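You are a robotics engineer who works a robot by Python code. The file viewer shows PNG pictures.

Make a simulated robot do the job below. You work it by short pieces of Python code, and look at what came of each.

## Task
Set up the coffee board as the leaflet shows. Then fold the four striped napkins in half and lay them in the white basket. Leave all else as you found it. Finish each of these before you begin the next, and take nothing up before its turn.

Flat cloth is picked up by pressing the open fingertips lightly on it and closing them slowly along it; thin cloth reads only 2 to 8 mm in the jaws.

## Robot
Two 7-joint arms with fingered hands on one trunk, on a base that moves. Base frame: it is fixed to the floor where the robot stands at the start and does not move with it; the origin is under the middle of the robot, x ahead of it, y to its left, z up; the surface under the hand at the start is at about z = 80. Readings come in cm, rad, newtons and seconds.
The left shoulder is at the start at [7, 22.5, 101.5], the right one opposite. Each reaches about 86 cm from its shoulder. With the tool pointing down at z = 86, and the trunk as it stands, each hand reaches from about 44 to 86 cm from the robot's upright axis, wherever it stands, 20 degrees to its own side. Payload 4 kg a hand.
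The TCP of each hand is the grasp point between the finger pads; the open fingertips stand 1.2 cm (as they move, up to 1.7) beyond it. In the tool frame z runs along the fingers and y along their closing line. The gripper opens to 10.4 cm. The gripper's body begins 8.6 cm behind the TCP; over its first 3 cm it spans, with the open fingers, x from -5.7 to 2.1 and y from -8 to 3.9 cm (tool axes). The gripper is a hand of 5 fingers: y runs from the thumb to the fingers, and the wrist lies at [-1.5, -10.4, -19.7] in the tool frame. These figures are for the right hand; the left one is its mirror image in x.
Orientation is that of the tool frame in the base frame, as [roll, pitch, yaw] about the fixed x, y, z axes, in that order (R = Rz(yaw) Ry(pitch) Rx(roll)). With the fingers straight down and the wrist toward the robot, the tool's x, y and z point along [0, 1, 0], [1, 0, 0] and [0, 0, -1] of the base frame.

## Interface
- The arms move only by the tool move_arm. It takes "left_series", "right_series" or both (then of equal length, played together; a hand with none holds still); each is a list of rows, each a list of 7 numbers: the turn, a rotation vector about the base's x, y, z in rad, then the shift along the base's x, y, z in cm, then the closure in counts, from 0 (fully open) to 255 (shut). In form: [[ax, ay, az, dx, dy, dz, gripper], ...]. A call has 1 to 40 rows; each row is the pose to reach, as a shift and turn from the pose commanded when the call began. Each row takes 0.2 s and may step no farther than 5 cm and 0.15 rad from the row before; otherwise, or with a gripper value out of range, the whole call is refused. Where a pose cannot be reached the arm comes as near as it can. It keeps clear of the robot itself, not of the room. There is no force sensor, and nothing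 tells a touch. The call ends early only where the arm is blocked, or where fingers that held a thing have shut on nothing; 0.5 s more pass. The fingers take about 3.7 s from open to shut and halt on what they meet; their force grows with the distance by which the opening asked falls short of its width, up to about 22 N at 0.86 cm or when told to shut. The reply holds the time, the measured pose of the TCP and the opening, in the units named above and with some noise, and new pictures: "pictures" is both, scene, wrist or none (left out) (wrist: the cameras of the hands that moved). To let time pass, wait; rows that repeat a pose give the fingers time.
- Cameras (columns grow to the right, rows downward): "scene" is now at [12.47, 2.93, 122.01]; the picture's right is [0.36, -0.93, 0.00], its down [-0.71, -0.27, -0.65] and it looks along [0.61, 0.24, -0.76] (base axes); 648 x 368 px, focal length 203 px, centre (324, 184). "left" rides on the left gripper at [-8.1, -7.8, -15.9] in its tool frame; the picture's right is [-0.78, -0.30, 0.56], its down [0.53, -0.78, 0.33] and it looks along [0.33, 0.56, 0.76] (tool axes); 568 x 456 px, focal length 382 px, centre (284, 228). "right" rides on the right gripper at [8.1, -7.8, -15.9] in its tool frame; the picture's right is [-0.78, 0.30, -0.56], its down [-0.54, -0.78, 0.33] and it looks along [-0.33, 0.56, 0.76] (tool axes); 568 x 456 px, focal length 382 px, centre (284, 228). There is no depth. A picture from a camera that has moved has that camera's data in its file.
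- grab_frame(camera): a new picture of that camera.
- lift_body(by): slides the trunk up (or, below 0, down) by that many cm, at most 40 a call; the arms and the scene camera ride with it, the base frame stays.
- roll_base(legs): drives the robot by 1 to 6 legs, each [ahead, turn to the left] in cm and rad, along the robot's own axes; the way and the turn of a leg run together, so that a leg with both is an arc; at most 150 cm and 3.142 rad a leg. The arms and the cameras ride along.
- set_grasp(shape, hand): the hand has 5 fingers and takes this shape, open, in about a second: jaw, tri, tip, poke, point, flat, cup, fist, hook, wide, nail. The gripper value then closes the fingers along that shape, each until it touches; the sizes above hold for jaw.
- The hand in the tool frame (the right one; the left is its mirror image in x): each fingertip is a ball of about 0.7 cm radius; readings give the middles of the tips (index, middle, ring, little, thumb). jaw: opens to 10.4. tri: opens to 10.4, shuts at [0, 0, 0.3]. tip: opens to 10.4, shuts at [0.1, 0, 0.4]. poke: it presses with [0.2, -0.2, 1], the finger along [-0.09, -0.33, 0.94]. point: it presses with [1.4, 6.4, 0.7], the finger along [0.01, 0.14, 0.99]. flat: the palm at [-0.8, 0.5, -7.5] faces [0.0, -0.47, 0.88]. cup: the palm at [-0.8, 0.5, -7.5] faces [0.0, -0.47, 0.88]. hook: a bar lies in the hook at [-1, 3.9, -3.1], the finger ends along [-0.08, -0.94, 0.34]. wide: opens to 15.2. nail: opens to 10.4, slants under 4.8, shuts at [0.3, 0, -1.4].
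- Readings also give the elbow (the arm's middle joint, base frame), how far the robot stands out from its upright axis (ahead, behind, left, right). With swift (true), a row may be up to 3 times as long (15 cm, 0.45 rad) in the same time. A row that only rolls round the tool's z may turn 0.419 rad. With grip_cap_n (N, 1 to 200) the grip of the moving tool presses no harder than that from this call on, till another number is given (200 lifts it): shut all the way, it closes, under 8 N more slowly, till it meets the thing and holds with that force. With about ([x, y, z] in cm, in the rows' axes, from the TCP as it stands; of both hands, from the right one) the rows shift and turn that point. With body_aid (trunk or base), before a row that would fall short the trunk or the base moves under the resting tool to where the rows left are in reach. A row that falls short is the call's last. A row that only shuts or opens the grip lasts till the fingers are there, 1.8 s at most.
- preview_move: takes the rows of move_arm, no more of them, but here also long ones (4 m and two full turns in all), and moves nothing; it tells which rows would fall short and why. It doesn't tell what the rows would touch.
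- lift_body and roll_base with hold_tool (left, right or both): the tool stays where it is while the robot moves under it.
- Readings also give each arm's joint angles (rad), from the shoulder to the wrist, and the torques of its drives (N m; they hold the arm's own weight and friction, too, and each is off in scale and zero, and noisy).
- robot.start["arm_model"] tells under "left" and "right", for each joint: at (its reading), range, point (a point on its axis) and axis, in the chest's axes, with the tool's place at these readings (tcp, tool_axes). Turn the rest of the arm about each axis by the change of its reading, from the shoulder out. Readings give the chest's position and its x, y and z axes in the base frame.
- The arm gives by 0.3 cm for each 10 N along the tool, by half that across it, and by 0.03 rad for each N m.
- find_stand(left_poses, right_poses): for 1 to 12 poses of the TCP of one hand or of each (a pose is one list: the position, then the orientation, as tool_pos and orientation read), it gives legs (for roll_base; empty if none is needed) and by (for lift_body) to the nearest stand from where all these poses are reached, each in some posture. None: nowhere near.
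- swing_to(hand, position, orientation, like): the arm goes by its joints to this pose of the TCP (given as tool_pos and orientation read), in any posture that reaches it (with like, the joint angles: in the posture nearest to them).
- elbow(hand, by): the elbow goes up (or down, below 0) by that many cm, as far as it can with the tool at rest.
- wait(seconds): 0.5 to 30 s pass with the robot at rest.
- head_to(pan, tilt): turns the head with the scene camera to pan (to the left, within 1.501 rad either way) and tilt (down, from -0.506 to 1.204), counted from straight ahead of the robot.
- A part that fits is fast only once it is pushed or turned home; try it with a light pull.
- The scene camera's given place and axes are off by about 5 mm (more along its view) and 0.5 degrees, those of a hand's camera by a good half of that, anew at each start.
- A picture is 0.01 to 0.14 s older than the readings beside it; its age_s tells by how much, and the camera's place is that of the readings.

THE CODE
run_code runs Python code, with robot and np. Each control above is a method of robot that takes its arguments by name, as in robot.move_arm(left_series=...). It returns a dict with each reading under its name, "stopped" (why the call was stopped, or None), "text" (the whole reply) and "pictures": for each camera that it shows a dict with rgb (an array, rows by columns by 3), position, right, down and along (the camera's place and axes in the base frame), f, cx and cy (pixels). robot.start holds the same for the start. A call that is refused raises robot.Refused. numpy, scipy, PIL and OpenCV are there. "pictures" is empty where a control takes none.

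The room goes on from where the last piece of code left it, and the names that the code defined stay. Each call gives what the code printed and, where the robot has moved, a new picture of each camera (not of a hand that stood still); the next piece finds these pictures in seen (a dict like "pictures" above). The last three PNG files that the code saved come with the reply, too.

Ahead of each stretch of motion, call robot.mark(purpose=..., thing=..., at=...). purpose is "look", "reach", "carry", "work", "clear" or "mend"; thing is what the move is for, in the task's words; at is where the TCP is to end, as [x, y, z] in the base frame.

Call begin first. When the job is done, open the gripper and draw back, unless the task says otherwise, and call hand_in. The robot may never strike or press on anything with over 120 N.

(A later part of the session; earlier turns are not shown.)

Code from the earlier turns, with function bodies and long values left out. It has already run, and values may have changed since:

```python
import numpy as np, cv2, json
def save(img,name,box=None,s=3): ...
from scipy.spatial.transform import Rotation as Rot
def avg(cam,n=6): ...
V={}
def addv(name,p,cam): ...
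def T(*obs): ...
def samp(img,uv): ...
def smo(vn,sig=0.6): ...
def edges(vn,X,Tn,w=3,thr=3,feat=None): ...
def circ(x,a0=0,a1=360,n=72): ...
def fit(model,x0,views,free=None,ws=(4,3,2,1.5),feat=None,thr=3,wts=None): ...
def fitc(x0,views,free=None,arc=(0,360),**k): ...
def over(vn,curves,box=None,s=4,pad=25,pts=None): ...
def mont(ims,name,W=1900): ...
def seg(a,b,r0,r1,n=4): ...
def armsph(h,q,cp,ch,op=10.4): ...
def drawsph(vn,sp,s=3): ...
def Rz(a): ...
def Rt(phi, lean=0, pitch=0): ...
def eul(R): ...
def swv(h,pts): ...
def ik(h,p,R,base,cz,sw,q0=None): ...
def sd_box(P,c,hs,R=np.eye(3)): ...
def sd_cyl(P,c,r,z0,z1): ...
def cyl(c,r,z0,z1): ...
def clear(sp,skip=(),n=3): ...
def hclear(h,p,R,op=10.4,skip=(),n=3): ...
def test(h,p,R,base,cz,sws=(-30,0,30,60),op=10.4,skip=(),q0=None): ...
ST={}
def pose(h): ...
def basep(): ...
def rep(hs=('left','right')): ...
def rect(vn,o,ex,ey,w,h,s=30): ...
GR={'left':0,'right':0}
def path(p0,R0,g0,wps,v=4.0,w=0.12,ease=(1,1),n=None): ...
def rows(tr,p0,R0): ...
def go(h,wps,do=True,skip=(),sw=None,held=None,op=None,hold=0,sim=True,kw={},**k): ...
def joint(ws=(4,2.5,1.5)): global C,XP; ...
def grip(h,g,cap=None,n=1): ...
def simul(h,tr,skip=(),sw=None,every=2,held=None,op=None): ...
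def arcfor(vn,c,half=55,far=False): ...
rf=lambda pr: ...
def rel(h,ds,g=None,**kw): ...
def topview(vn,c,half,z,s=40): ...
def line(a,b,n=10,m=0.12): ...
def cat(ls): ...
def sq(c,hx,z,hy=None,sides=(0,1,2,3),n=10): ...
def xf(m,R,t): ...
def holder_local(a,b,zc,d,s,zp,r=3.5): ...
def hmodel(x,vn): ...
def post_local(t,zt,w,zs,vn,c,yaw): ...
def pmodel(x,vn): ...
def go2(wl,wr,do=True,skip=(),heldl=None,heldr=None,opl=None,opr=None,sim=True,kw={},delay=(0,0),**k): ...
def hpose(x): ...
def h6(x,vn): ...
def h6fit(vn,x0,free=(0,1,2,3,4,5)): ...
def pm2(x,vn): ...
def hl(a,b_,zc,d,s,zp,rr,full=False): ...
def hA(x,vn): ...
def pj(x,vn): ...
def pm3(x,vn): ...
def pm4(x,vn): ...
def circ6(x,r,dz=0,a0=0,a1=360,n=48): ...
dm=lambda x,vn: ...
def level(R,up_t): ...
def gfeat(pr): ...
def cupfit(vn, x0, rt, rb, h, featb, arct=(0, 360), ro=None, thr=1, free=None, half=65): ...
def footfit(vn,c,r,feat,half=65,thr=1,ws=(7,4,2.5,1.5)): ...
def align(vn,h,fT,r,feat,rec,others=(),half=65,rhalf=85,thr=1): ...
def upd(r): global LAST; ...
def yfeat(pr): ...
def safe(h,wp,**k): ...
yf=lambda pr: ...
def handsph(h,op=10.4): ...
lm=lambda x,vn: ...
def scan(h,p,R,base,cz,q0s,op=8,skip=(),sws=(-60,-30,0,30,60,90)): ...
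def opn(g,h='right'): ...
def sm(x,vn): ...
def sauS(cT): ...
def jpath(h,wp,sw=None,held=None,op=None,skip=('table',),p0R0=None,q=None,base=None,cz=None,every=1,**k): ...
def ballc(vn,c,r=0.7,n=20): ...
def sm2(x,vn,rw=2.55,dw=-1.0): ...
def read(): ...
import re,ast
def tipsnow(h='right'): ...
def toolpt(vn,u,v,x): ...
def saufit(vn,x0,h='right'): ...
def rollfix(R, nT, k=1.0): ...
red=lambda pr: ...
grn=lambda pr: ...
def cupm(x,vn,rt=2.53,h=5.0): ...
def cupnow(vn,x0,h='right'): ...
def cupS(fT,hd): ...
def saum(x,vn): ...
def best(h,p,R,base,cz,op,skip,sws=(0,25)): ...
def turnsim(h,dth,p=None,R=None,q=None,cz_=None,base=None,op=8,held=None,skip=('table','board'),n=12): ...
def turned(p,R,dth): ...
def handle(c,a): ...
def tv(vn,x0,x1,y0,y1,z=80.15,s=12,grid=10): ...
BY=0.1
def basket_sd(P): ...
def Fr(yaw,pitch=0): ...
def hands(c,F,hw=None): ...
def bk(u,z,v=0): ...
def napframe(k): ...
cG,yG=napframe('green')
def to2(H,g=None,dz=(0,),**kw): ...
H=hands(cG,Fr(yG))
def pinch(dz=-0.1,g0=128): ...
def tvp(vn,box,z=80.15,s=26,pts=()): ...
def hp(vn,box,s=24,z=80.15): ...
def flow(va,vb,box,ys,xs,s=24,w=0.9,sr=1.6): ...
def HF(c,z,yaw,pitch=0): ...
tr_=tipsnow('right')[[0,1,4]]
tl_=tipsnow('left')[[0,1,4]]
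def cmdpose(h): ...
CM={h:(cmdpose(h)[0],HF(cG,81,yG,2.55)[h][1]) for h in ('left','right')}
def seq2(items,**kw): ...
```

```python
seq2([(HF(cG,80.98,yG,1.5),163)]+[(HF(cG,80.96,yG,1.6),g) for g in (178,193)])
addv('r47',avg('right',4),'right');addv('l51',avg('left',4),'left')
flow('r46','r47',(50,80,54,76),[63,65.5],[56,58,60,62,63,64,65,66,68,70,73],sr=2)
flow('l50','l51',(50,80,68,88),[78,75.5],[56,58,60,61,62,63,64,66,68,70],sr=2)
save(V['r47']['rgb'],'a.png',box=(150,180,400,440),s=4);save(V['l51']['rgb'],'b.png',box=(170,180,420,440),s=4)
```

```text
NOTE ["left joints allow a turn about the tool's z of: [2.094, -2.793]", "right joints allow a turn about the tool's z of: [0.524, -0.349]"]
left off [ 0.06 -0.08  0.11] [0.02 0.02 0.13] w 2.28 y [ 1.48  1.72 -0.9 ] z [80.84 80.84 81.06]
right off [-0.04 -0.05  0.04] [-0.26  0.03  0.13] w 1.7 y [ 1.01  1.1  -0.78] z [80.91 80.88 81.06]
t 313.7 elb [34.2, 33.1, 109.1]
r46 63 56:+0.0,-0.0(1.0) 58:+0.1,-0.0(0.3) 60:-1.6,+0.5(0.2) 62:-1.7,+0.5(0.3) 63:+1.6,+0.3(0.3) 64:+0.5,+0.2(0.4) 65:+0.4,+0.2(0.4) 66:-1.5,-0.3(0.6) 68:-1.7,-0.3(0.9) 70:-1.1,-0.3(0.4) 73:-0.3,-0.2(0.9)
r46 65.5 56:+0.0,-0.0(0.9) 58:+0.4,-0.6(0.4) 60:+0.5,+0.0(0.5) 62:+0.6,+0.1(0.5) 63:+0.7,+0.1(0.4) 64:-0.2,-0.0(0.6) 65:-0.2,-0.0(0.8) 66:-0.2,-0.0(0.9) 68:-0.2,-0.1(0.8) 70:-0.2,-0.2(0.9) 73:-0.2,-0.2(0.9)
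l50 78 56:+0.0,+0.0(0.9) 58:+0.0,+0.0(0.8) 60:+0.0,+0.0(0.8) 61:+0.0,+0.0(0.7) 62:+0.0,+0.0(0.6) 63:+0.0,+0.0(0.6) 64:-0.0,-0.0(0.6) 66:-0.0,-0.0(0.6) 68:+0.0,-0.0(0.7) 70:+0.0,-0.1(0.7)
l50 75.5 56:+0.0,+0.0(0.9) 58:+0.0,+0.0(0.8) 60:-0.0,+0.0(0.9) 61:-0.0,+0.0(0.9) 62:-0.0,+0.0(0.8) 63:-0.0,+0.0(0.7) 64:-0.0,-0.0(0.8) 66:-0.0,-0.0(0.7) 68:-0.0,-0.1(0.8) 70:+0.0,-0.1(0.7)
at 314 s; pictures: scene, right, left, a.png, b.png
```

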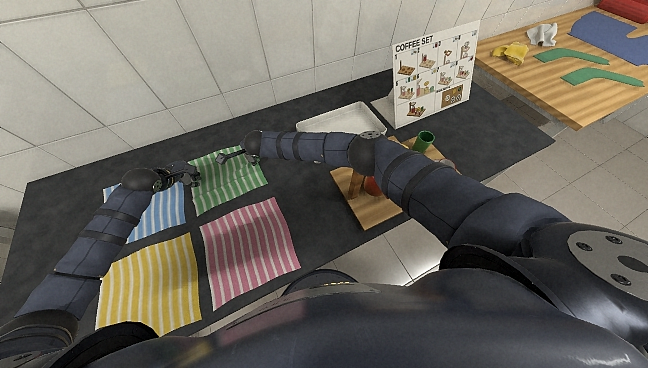

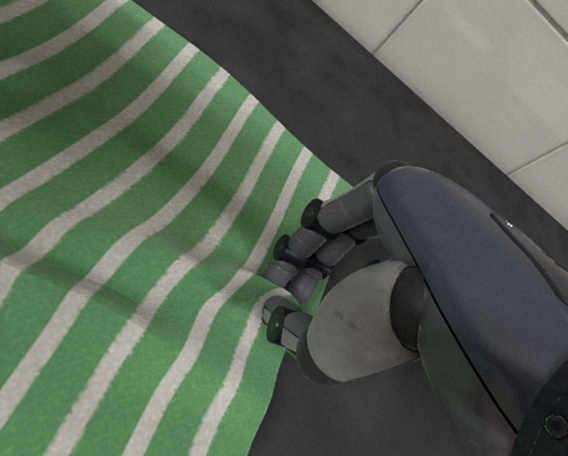

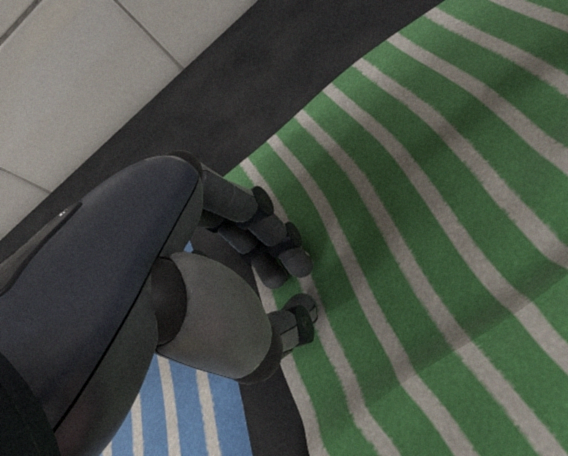

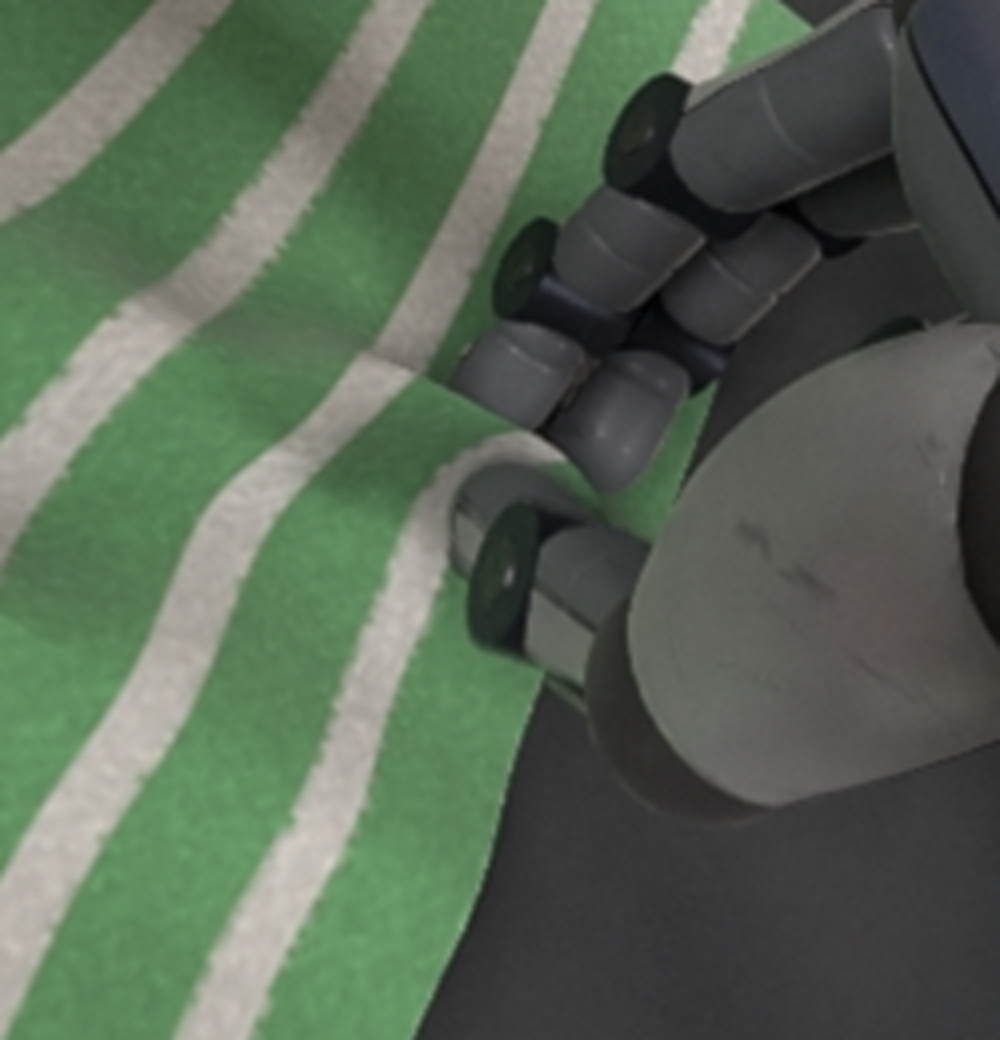

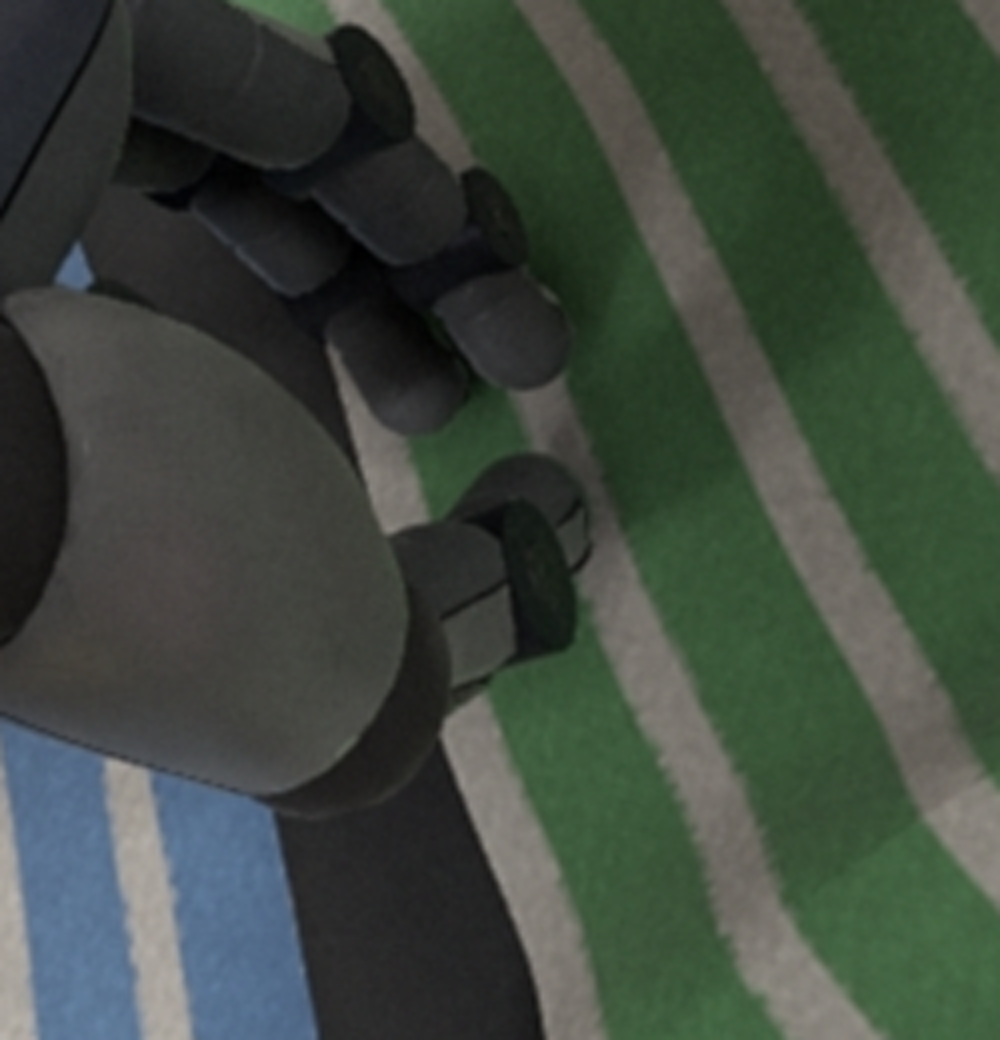

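```python
def seq2(items,**kw):
    i=0;gg=lambda g,h:g[h] if isinstance(g,dict) else g
    while i<len(items):
        rw={h+'_series':rows([(H[h][0],H[h][1],gg(g,h)) for H,g in items[i:]],*CM[h]) for h in ('left','right')}
        r=upd(robot.move_arm(**rw,**kw))
        if not r['stopped']:
            CM.update(items[-1][0]);break
        print('stop',r['stopped'],ST['left_gripper_width'],ST['right_gripper_width'])
        for h in CM: CM[h]=cmdpose(h)
        if 'left the tool' not in r['stopped']: break
        i+=int(re.search(r'row (\d+)',r['stopped']).group(1))
    H,g=items[-1]
    for h in H:
        GR[h]=gg(g,h);p,R=pose(h);t=np.array(ST[h+'_fingertips'])[[0,1,4]]
        print(h,'off',p-H[h][0],np.degrees(Rot.from_matrix(R@H[h][1].T).as_rotvec()),'w',ST[h+'_gripper_width'],'y',t[:,1],'z',(t@R.T+p)[:,2])
    print('t',ST['time_s'],'elb',ST['right_elbow']);return r
def mix(zl,pl,zr,pr,c=None,y=None):
    c=cG if c is None else c;y=yG if y is None else y
    return {'left':HF(c,zl,y,pl)['left'],'right':HF(c,zr,y,pr)['right']}
def G2(l,r): return {'left':l,'right':r}
robot.mark(purpose='mend',thing='green striped napkin',at=list(map(float,H['left'][0])))
seq2([(mix(81.6,1.2,80.98,1.5),G2(193,255)),(mix(82.0,0.8,81.0,1.4),G2(150,255)),(mix(82.1,0.7,81.0,1.4),G2(55,255)),(mix(82.1,0.7,81.0,1.4),G2(55,255))],grip_cap_n=14)
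seq2([(mix(81.5,0.7,81.2,1),G2(55,255)),(mix(81.12,0.7,81.4,1),G2(55,255))])
addv('r48',avg('right',4),'right');addv('l52',avg('left',4),'left')
robot.mark(purpose='work',thing='green striped napkin',at=list(map(float,H['left'][0])))
seq2([(mix(81.12,0.7,81.4,1),G2(g,255)) for g in (67,79,91,103)])
addv('l53',avg('left',4),'left')
flow('l52','l53',(48,80,68,88),[78,75.5],[54,56,58,60,61,62,63,64,66,68,70],sr=2)
save(V['r48']['rgb'],'a.png',box=(150,180,400,440),s=4)
```

```text
NOTE ["left joints allow a turn about the tool's z of: [2.269, -2.793]", "right joints allow a turn about the tool's z of: [0.524, -0.349]"]
left off [ 0.02 -0.04 -0.02] [ 0.34 -0.32  0.14] w 8.44 y [ 4.74  4.63 -4.92] z [81.85 81.75 81.62]
right off [ 0.01 -0.06  0.15] [-0.34 -0.25  0.12] w 0.69 y [ 0.69  0.78 -0.6 ] z [80.96 80.88 81.04]
t 315.1 elb [34.2, 33.1, 109.1]
NOTE ["left joints allow a turn about the tool's z of: [2.094, -2.793]", "right joints allow a turn about the tool's z of: [0.524, -0.524]"]
left off [ 0.07 -0.03  0.14] [ 0.22 -0.43  0.03] w 8.51 y [ 4.74  4.82 -4.92] z [81.04 80.93 80.79]
right off [-0.02 -0.01  0.05] [-0.06 -0.14  0.1 ] w 0.55 y [ 0.77  0.79 -0.6 ] z [81.3  81.17 81.35]
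t 316.0 elb [34.3, 33.0, 109.3]
NOTE ["left joints allow a turn about the tool's z of: [2.094, -2.793]", "right joints allow a turn about the tool's z of: [0.524, -0.524]"]
left off [ 0.08 -0.1   0.1 ] [ 0.23 -0.03  0.  ] w 6.33 y [ 3.79  3.73 -4.15] z [80.93 80.85 80.85]
right off [ 0.   -0.02  0.05] [-0.06 -0.14  0.1 ] w 0.39 y [ 0.64  0.61 -0.6 ] z [81.17 81.19 81.35]
t 318.5 elb [34.3, 33.0, 109.3]
l52 78 54:+0.1,+0.2(1.0) 56:+0.4,+0.1(0.8) 58:+0.1,+0.0(0.6) 60:+0.1,-0.0(0.8) 61:+0.1,-0.1(0.7) 62:+0.1,-0.1(0.7) 63:+0.1,-0.1(0.8) 64:+0.1,-0.1(0.8) 66:+0.1,-0.1(0.5) 68:+0.5,-0.1(0.4) 70:-0.2,-0.3(0.5)
l52 75.5 54:+0.0,-0.1(1.0) 56:+0.2,+0.1(0.8) 58:+0.3,+0.1(0.7) 60:+0.0,-0.0(0.9) 61:+0.0,-0.0(0.9) 62:+0.0,-0.1(0.8) 63:+0.0,-0.1(0.8) 64:+0.0,-0.1(0.8) 66:+0.1,-0.1(0.6) 68:+0.5,-0.0(0.3) 70:-0.3,-0.3(0.4)
at 319 s; pictures: scene, right, left, a.png
```

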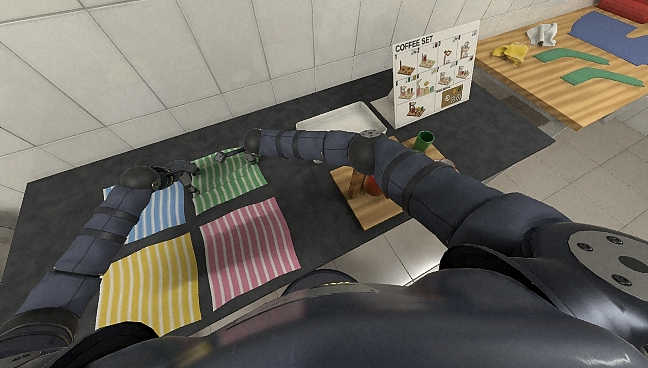

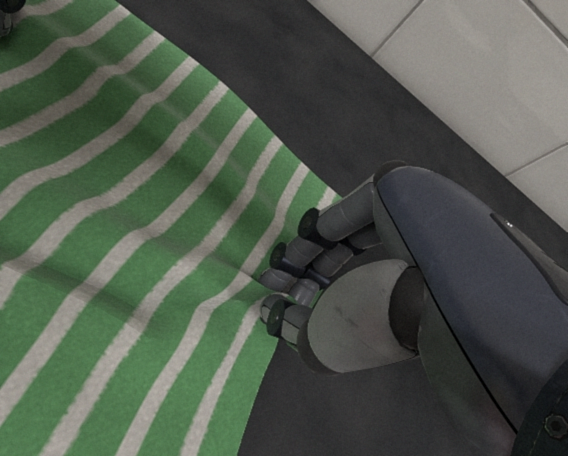

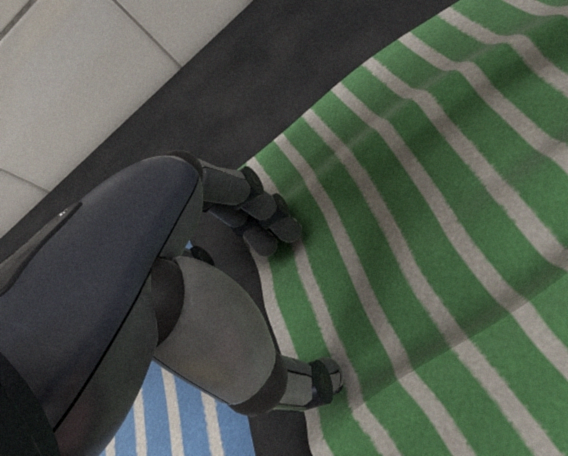

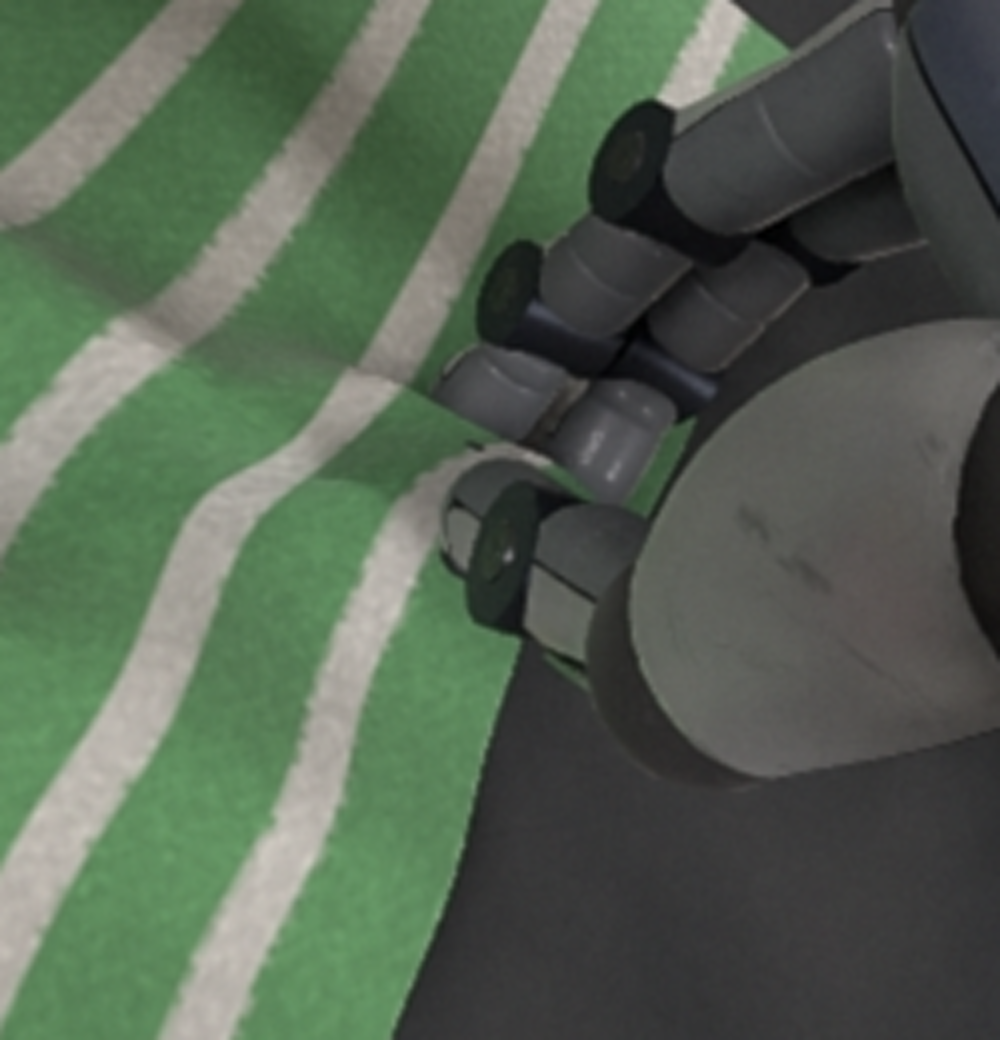

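```python
addv('s19',avg('scene',6),'scene');addv('r49',avg('right',4),'right')
def tipsw(h): p,R=pose(h);return (np.array(ST[h+'_fingertips'])@R.T+p)[[0,1,4]]
mont([tvp('l51',(50,79,64,86)),tvp('l52',(50,79,64,86)),tvp('l53',(50,79,64,86),pts=tipsw('left')),tvp('r49',(50,79,55,84),pts=tipsw('right')),tvp('s19',(46,79,55,87),s=22)],'m.png')
print(tipsw('left'))
```

```text
[[66.15 80.06 80.93]
 [66.13 81.61 80.85]
 [58.24 81.03 80.85]]
at 319 s; pictures: m.png
```

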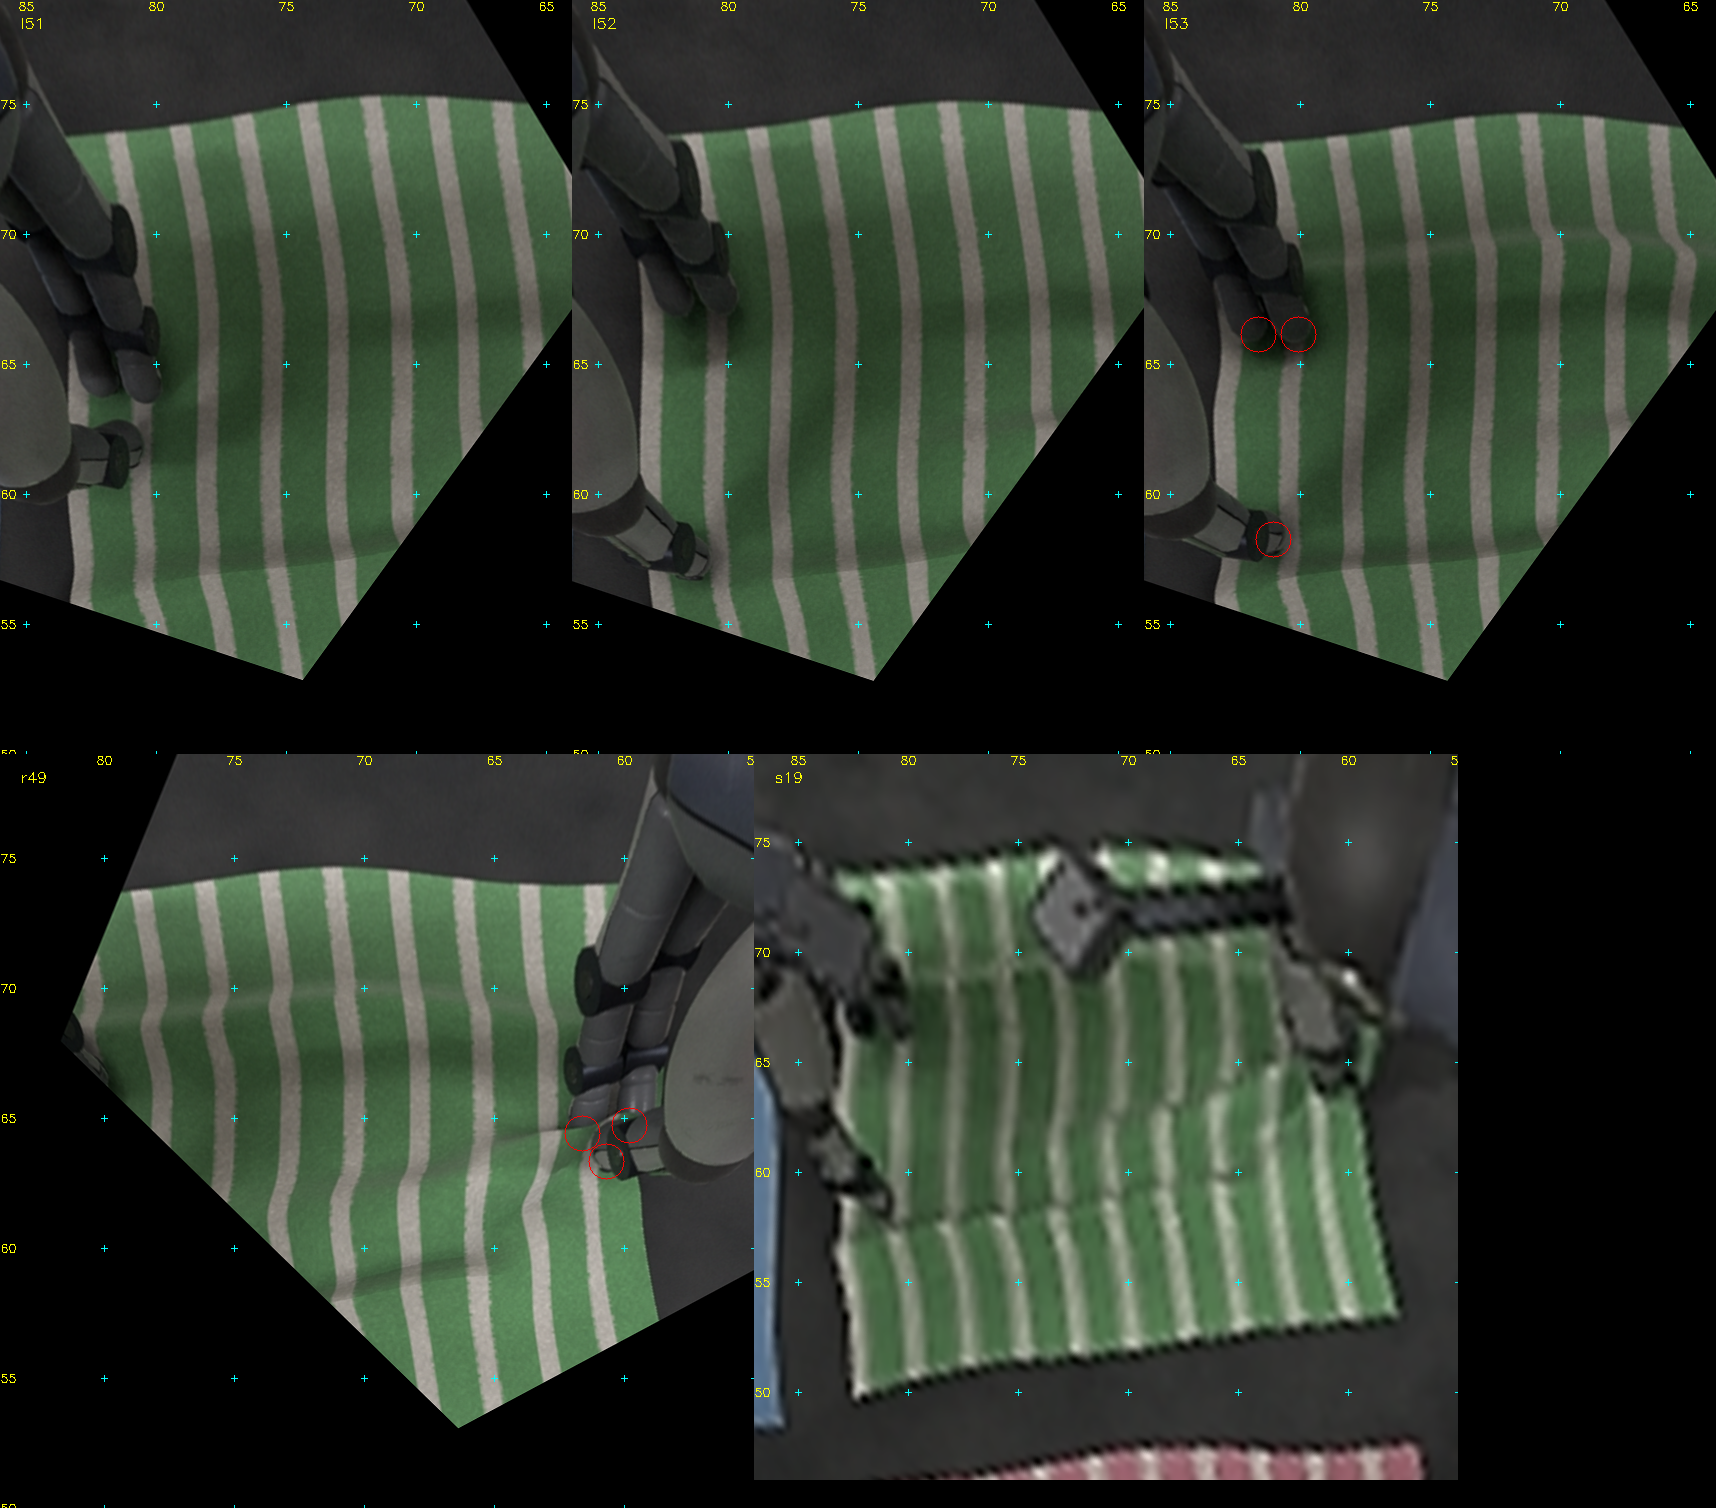

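```python
seq2([(mix(81.05,0.5,81.4,1),G2(g,255)) for g in (118,133,148,163,178)])
addv('l54',avg('left',4),'left')
flow('l53','l54',(48,80,68,88),[78,75.5],[54,56,58,60,61,62,63,64,66,68,70],sr=2)
save(V['l54']['rgb'],'b.png',box=(170,180,420,440),s=4)
```

```text
NOTE ["left joints allow a turn about the tool's z of: [2.094, -2.793]", "right joints allow a turn about the tool's z of: [0.524, -0.524]"]
left off [ 0.05 -0.1   0.1 ] [ 0.24 -0.4   0.02] w 2.78 y [ 2.21  1.94 -1.59] z [80.86 80.76 80.92]
right off [-0.01 -0.01  0.06] [-0.06 -0.14  0.1 ] w 0.39 y [ 0.64  0.61 -0.6 ] z [81.18 81.2  81.36]
t 320.5 elb [34.3, 33.0, 109.3]
l53 78 54:+0.0,+0.0(1.0) 56:+0.2,+0.0(0.9) 58:+0.2,+0.0(0.6) 60:+0.5,+0.0(0.6) 61:+0.5,-0.0(0.5) 62:+0.6,-0.0(0.5) 63:+0.7,+0.0(0.5) 64:+0.8,+0.0(0.4) 66:+2.0,-0.5(0.4) 68:-0.1,+0.1(0.3) 70:-0.3,+0.0(0.5)
l53 75.5 54:+0.0,+0.2(1.0) 56:+0.2,+0.1(0.9) 58:+0.2,+0.1(0.7) 60:+0.4,+0.0(0.8) 61:+0.4,-0.0(0.8) 62:+0.5,-0.1(0.5) 63:+0.6,-0.1(0.3) 64:-0.7,+0.4(0.2) 66:-0.5,-0.1(0.4) 68:-0.7,-0.0(0.4) 70:-0.2,+0.0(0.5)
at 320 s; pictures: scene, left, b.png
```

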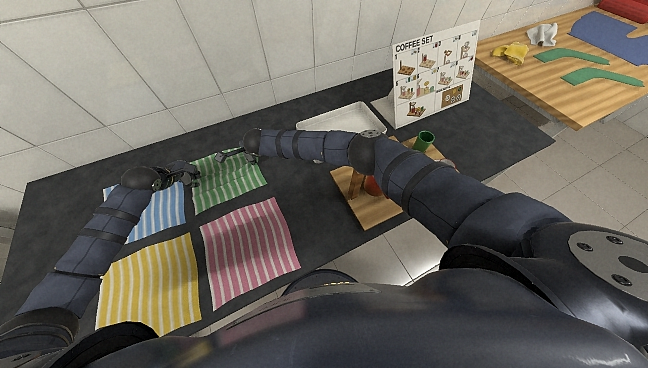

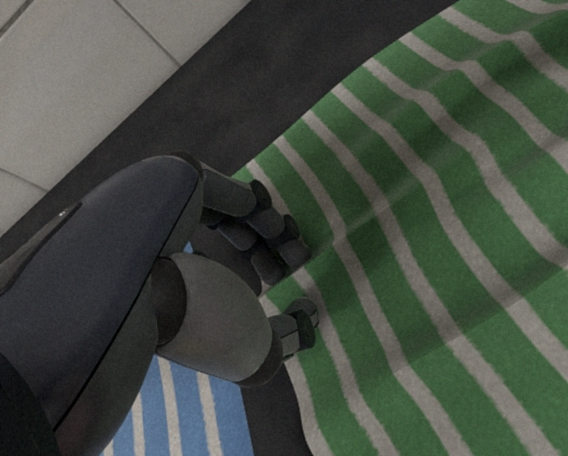

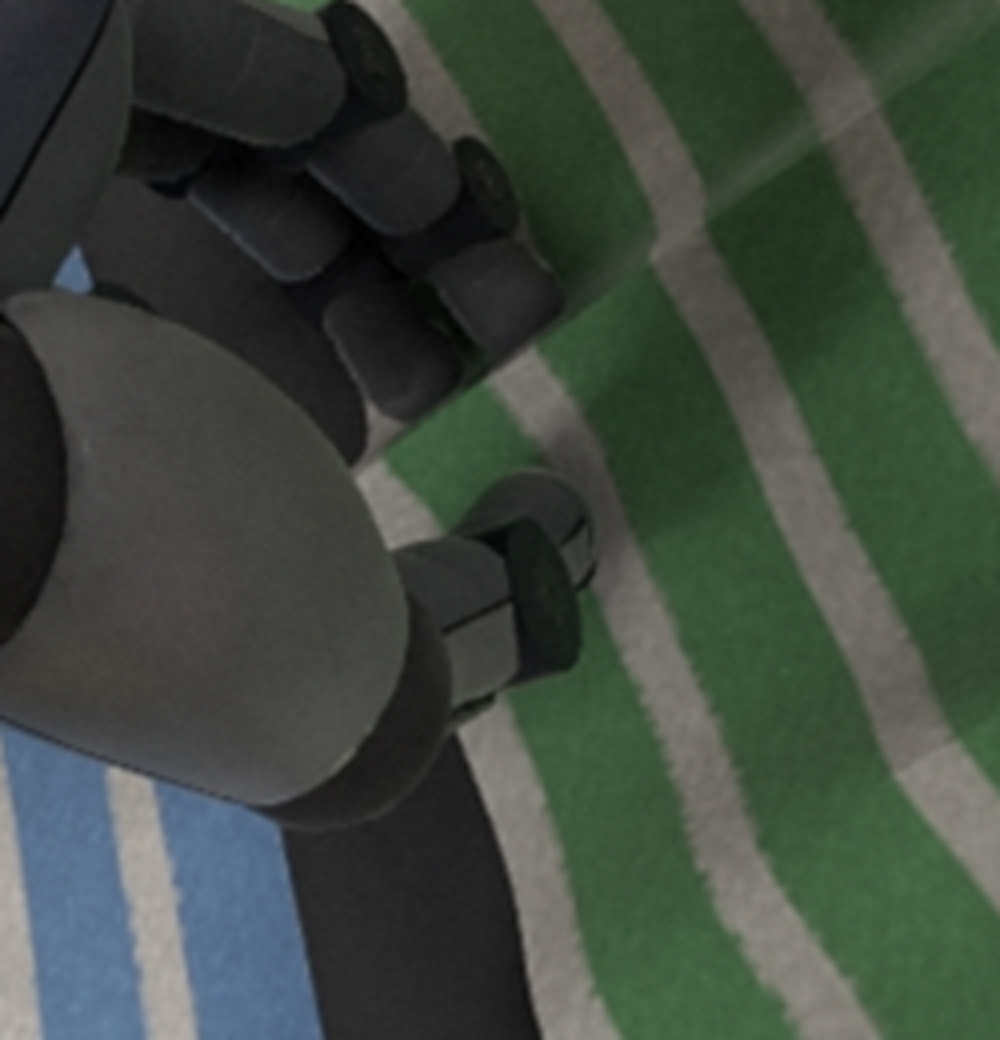

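```python
seq2([(mix(81.03,0.5,81.4,1),G2(g,255)) for g in (193,208,255,255)])
addv('l55',avg('left',3),'left');save(V['l55']['rgb'],'b.png',box=(170,180,420,440),s=4)
robot.mark(purpose='work',thing='green striped napkin',at=list(map(float,H['right'][0]+[0,0,15])))
seq2([(HF(cG,z,yG,0.6),255) for z in (81.7,82.4,83.3,84.2,84.6)])
addv('s20',avg('scene',4),'scene');save(V['s20']['rgb'],'c.png',box=(150,110,300,240),s=7)
```

```text
NOTE ["left joints allow a turn about the tool's z of: [2.094, -2.793]", "right joints allow a turn about the tool's z of: [0.524, -0.524]"]
left off [ 0.04 -0.03  0.03] [ 0.24 -0.28  0.12] w 1.15 y [ 1.22  0.97 -0.35] z [80.88 80.81 81.08]
right off [ 0.   -0.    0.05] [-0.06 -0.14  0.1 ] w 0.39 y [ 0.64  0.61 -0.6 ] z [81.17 81.19 81.35]
t 322.4 elb [34.3, 33.0, 109.3]
NOTE ["left joints allow a turn about the tool's z of: [2.443, -3.142]", "right joints allow a turn about the tool's z of: [0.524, -0.524]"]
left off [ 0.04 -0.05 -0.02] [ 0.23 -0.19  0.01] w 0.81 y [ 1.15  0.82 -0.2 ] z [84.41 84.34 84.61]
right off [ 0.03 -0.01  0.  ] [-0.03 -0.54  0.1 ] w 0.39 y [ 0.64  0.61 -0.6 ] z [84.32 84.34 84.5 ]
t 323.9 elb [34.9, 31.9, 110.5]
at 324 s; pictures: scene, right, left, b.png, c.png
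```

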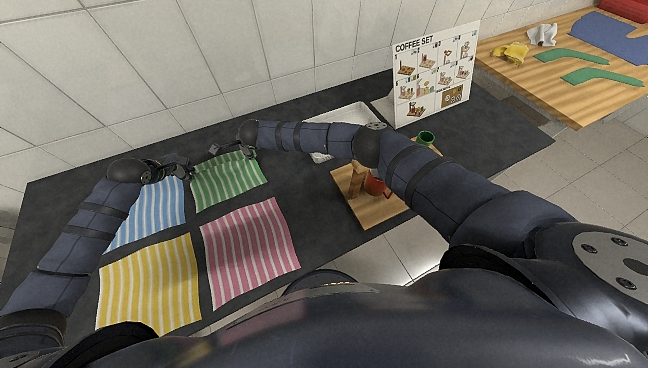

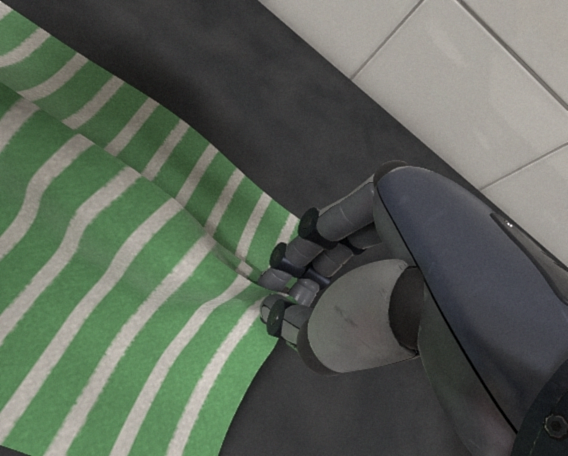

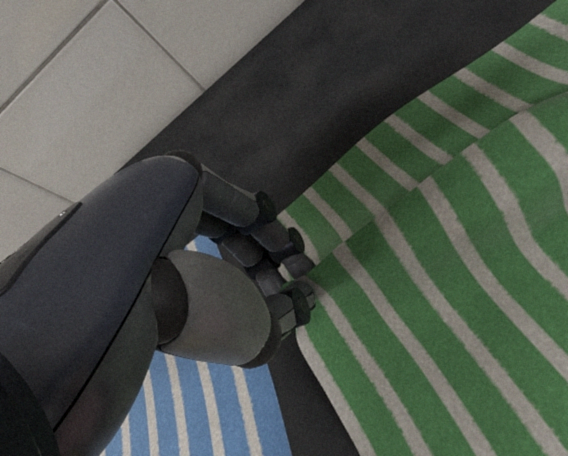

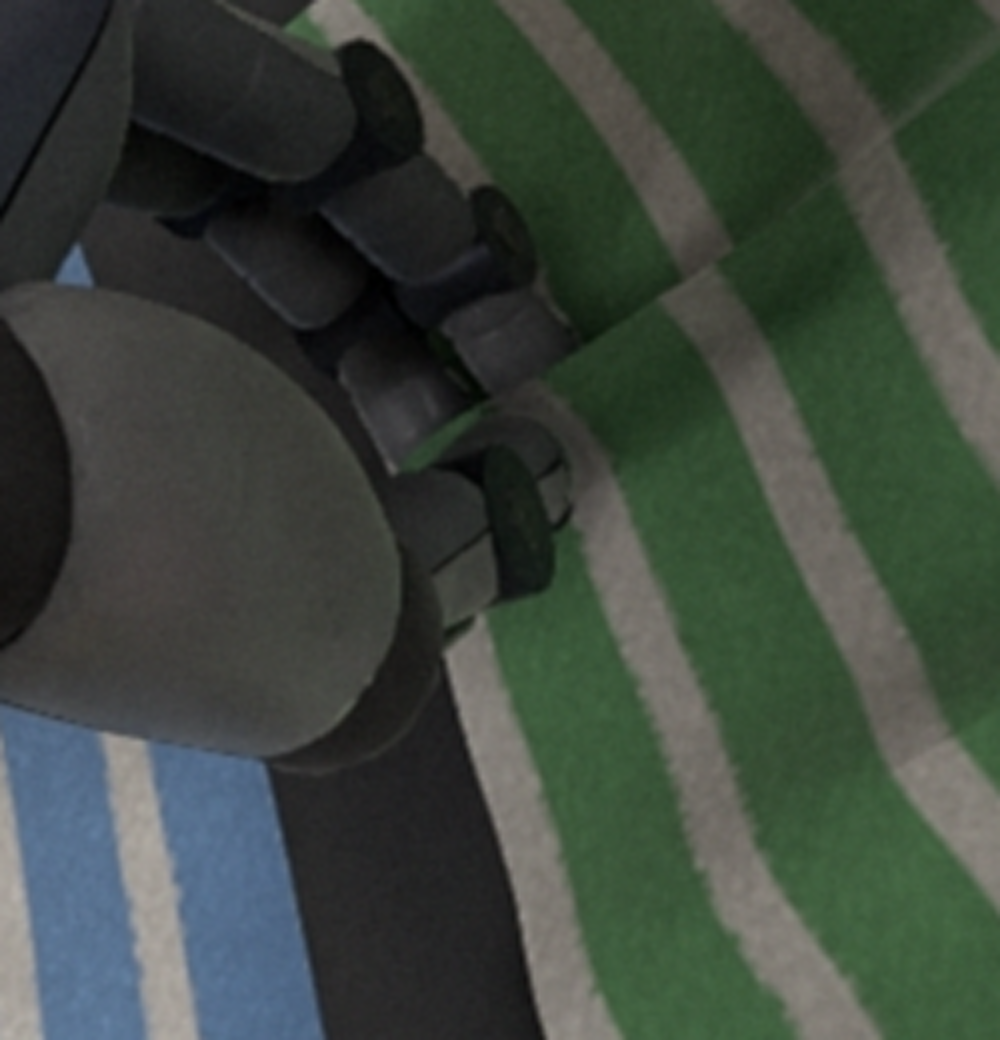

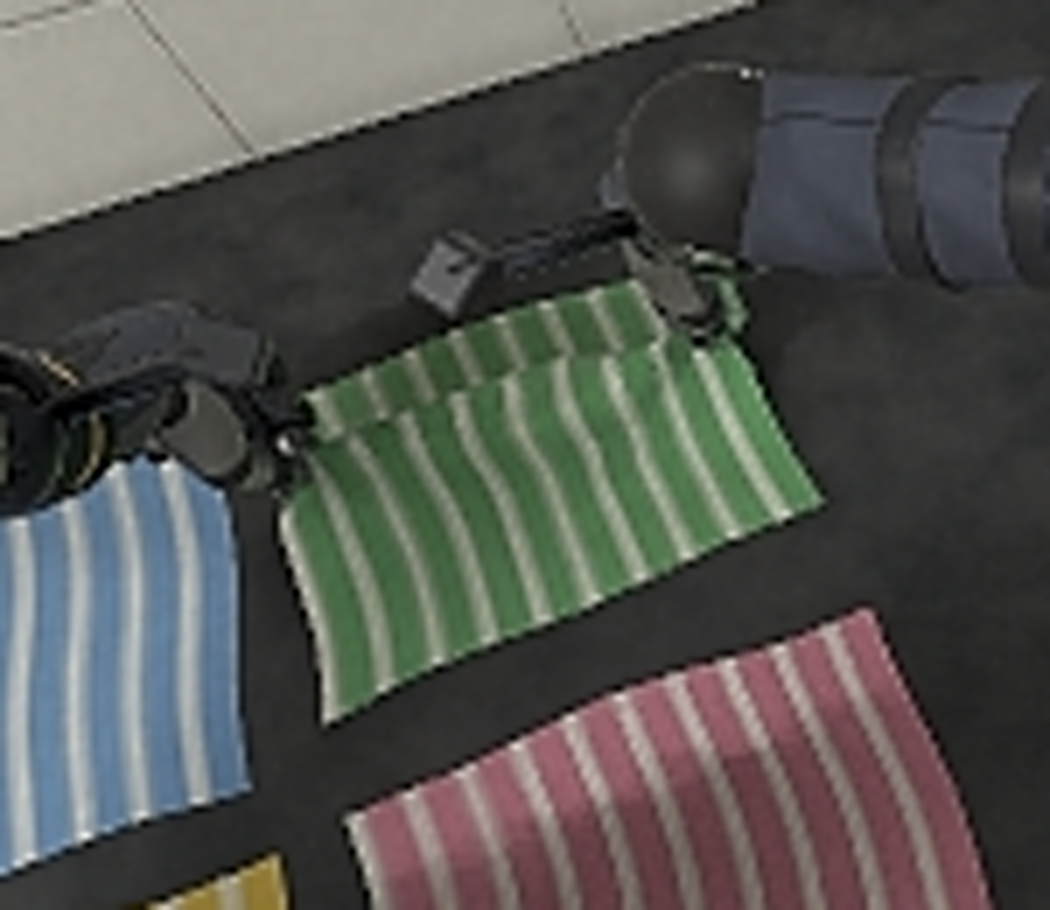

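```python
FC=[np.r_[cG[:2],84.6],Fr(yG,0.6)]
def fpath(wps,g0=255,**k):
    return [(hands(p,R),int(round(g))) for p,R,g in path(FC[0],FC[1],g0,wps,**k)]
def fsim(items,sws={'left':(-30,),'right':(-15,10)},op=3,base=None,cz_=None,q0=None):
    b_,c_=basep();b_=b_ if base is None else base;c_=c_ if cz_ is None else cz_
    for h in ('left','right'):
        for sw in sws[h]:
            q=np.array(ST[h+'_joint angles']) if q0 is None else q0[h];w=[];em=0;q4=[]
            for i,(H,g) in enumerate(items):
                if i%2 and i!=len(items)-1: continue
                q,e,s=ik(h,*H[h],b_,c_,sw,q);em=max(em,e);q4.append(q[3]);w+=[c+(i,) for c in clear(armsph(h,q,[b_[0],b_[1],c_],b_[2],op),('table','board'),3)]
            s={};[s.setdefault(c[1],c) for c in sorted(w)];print(h,sw,'n',len(items),'err',round(em,2),'q4',round(min(q4),2),round(max(q4),2),list(s.values())[:4])
def fprev(items):
    gg=lambda g,h:g[h] if isinstance(g,dict) else g
    t=robot.preview_move(**{h+'_series':rows([(H[h][0],H[h][1],gg(g,h)) for H,g in items[:40]],*CM[h]) for h in CM})['text']
    return ' | '.join(l for l in t.split('\n') if 'fingertips' not in l)
def fgo(wps,g0=255,kw={},**k):
    it=fpath(wps,g0,**k);t=fprev(it);assert 'every row is in reach' in t,t
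    r=seq2(it,**kw);FC[0]=np.array(wps[-1][0],float);FC[1]=wps[-1][1];return r
fgo([(np.r_[cG[:2],97.0],Fr(yG,4),None)],v=2.2)
addv('s21',avg('scene',4),'scene');save(V['s21']['rgb'],'c.png',box=(130,80,300,220),s=7)
addv('l56',avg('left',3),'left');addv('r50',avg('right',3),'right')
```

```text
NOTE ["left joints allow a turn about the tool's z of: [3.316, -1.047]", "right joints allow a turn about the tool's z of: [0.873, -1.396]"]
left off [ 0.03 -0.02 -0.01] [0.27 0.05 0.15] w 0.81 y [ 1.15  0.82 -0.2 ] z [96.88 96.8  97.01]
right off [-0.01 -0.03  0.01] [-0.3   0.12  0.11] w 0.39 y [ 0.64  0.61 -0.6 ] z [96.75 96.79 96.88]
t 326.0 elb [36.59, 29.1, 116.0]
at 327 s; pictures: scene, right, left, c.png
```

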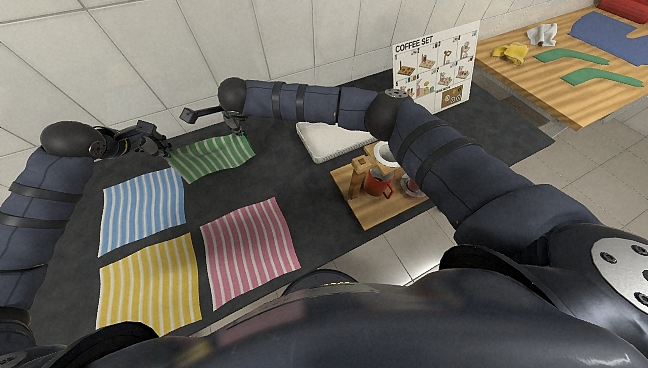

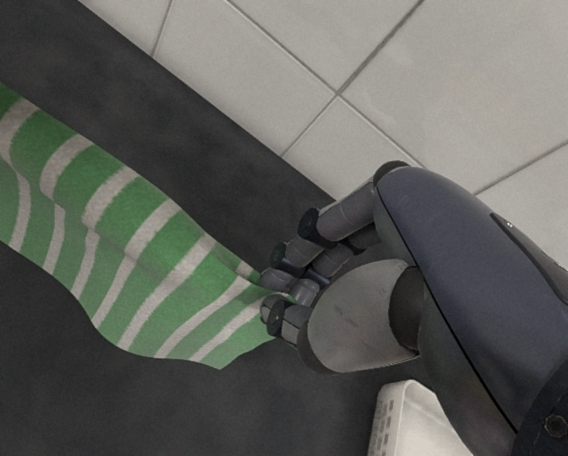

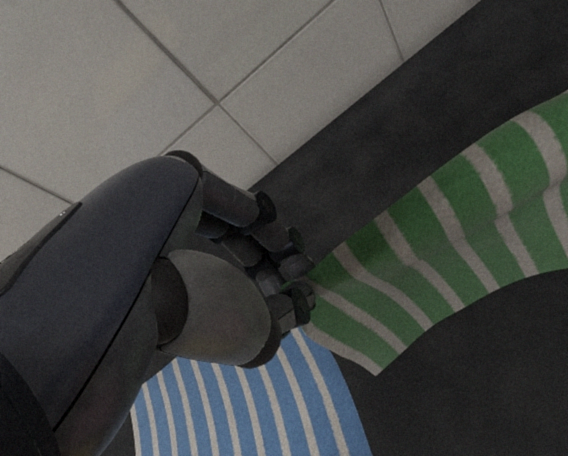

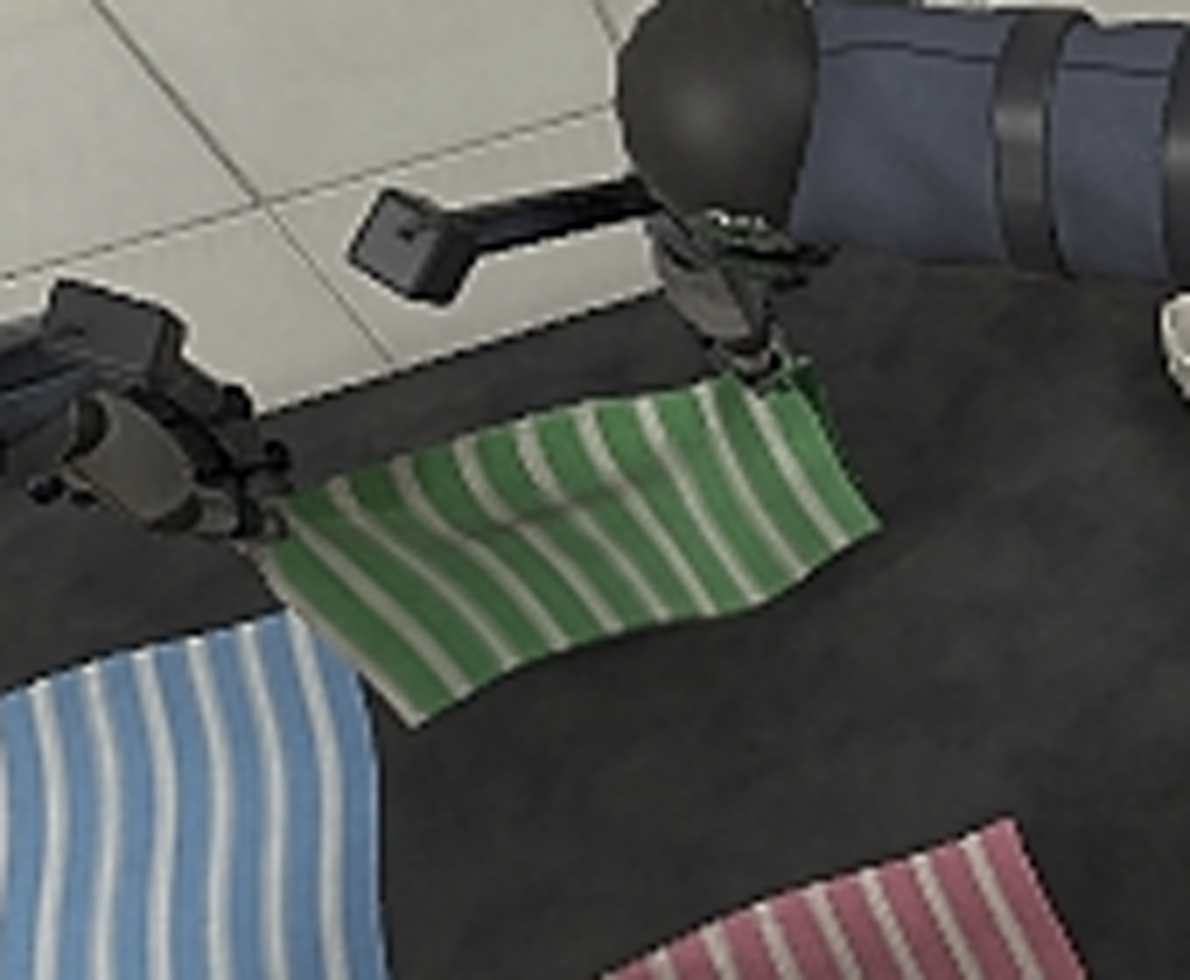

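```python
print(T(('r50',220*3,369*3),('s21',255.7*3,155*3)),T(('l56',376*3,375*3),('s21',189.3*3,183.9*3)))
print('mid bottom',T(('r50',128*3,352*3),('s21',(130+755/7)*3,(80+603/7)*3)))
print(pose('right')[0],pose('left')[0])
HW=10.5
carry=[([66,55,98],Fr(0.085,9),None),([70,38,98],Fr(0.095,15),None),(bk(6.5,97),Fr(BY,19),None)]
it=fpath(carry,v=3.2,w=0.1);fsim(it);print(fprev(it))
lay=[(bk(7.3,93),Fr(BY,20),None),(bk(6.8,91),Fr(BY,19),None),(bk(3.5,89.5),Fr(BY,13),None),(bk(-4,82.3),Fr(BY,-2),None)]
it=fpath(carry+lay,v=3.2,w=0.1);fsim(it);print(fprev(it))
```

```text
(array([63.41, 58.67, 85.35]), np.float64(0.5)) (array([60.82, 82.49, 83.33]), np.float64(0.2))
mid bottom (array([60.39, 65.01, 85.98]), np.float64(5.0))
[63.93 60.65 97.01] [62.33 81.   96.99]
left -30 n 17 err 0.0 q4 0.88 1.91 [(11.8, 'basket', 30, 14), (14.9, 'holder', 53, 16), (15.6, 'post', 52, 16), (16.8, 'dripB', 47, 14)]
right -15 n 17 err 0.0 q4 0.84 1.43 [(5.1, 'leaflet', 40, 16), (8.3, 'holder', 61, 0), (8.4, 'post', 61, 0), (9.3, 'dripB', 61, 4)]
right 10 n 17 err 0.0 q4 0.84 1.43 [(5.1, 'leaflet', 40, 16), (12.3, 'basket', 30, 16), (12.7, 'holder', 54, 12), (13.1, 'dripB', 54, 10)]
every row is in reach
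left -30 n 23 err 0.0 q4 0.74 1.91 [(0.9, 'basket', 20, 22), (7.7, 'holder', 47, 22), (8.3, 'dripB', 47, 22), (13.9, 'post', 53, 16)]
right -15 n 23 err 0.0 q4 0.69 1.43 [(0.9, 'basket', 20, 22), (4.7, 'leaflet', 41, 16), (6.4, 'holder', 56, 22), (8.4, 'post', 61, 0)]
right 10 n 23 err 0.0 q4 0.69 1.43 [(0.9, 'basket', 20, 22), (4.7, 'leaflet', 41, 16), (7.7, 'holder', 54, 22), (13.1, 'dripB', 54, 10)]
every row is in reach
at 327 s; pictures: scene
```

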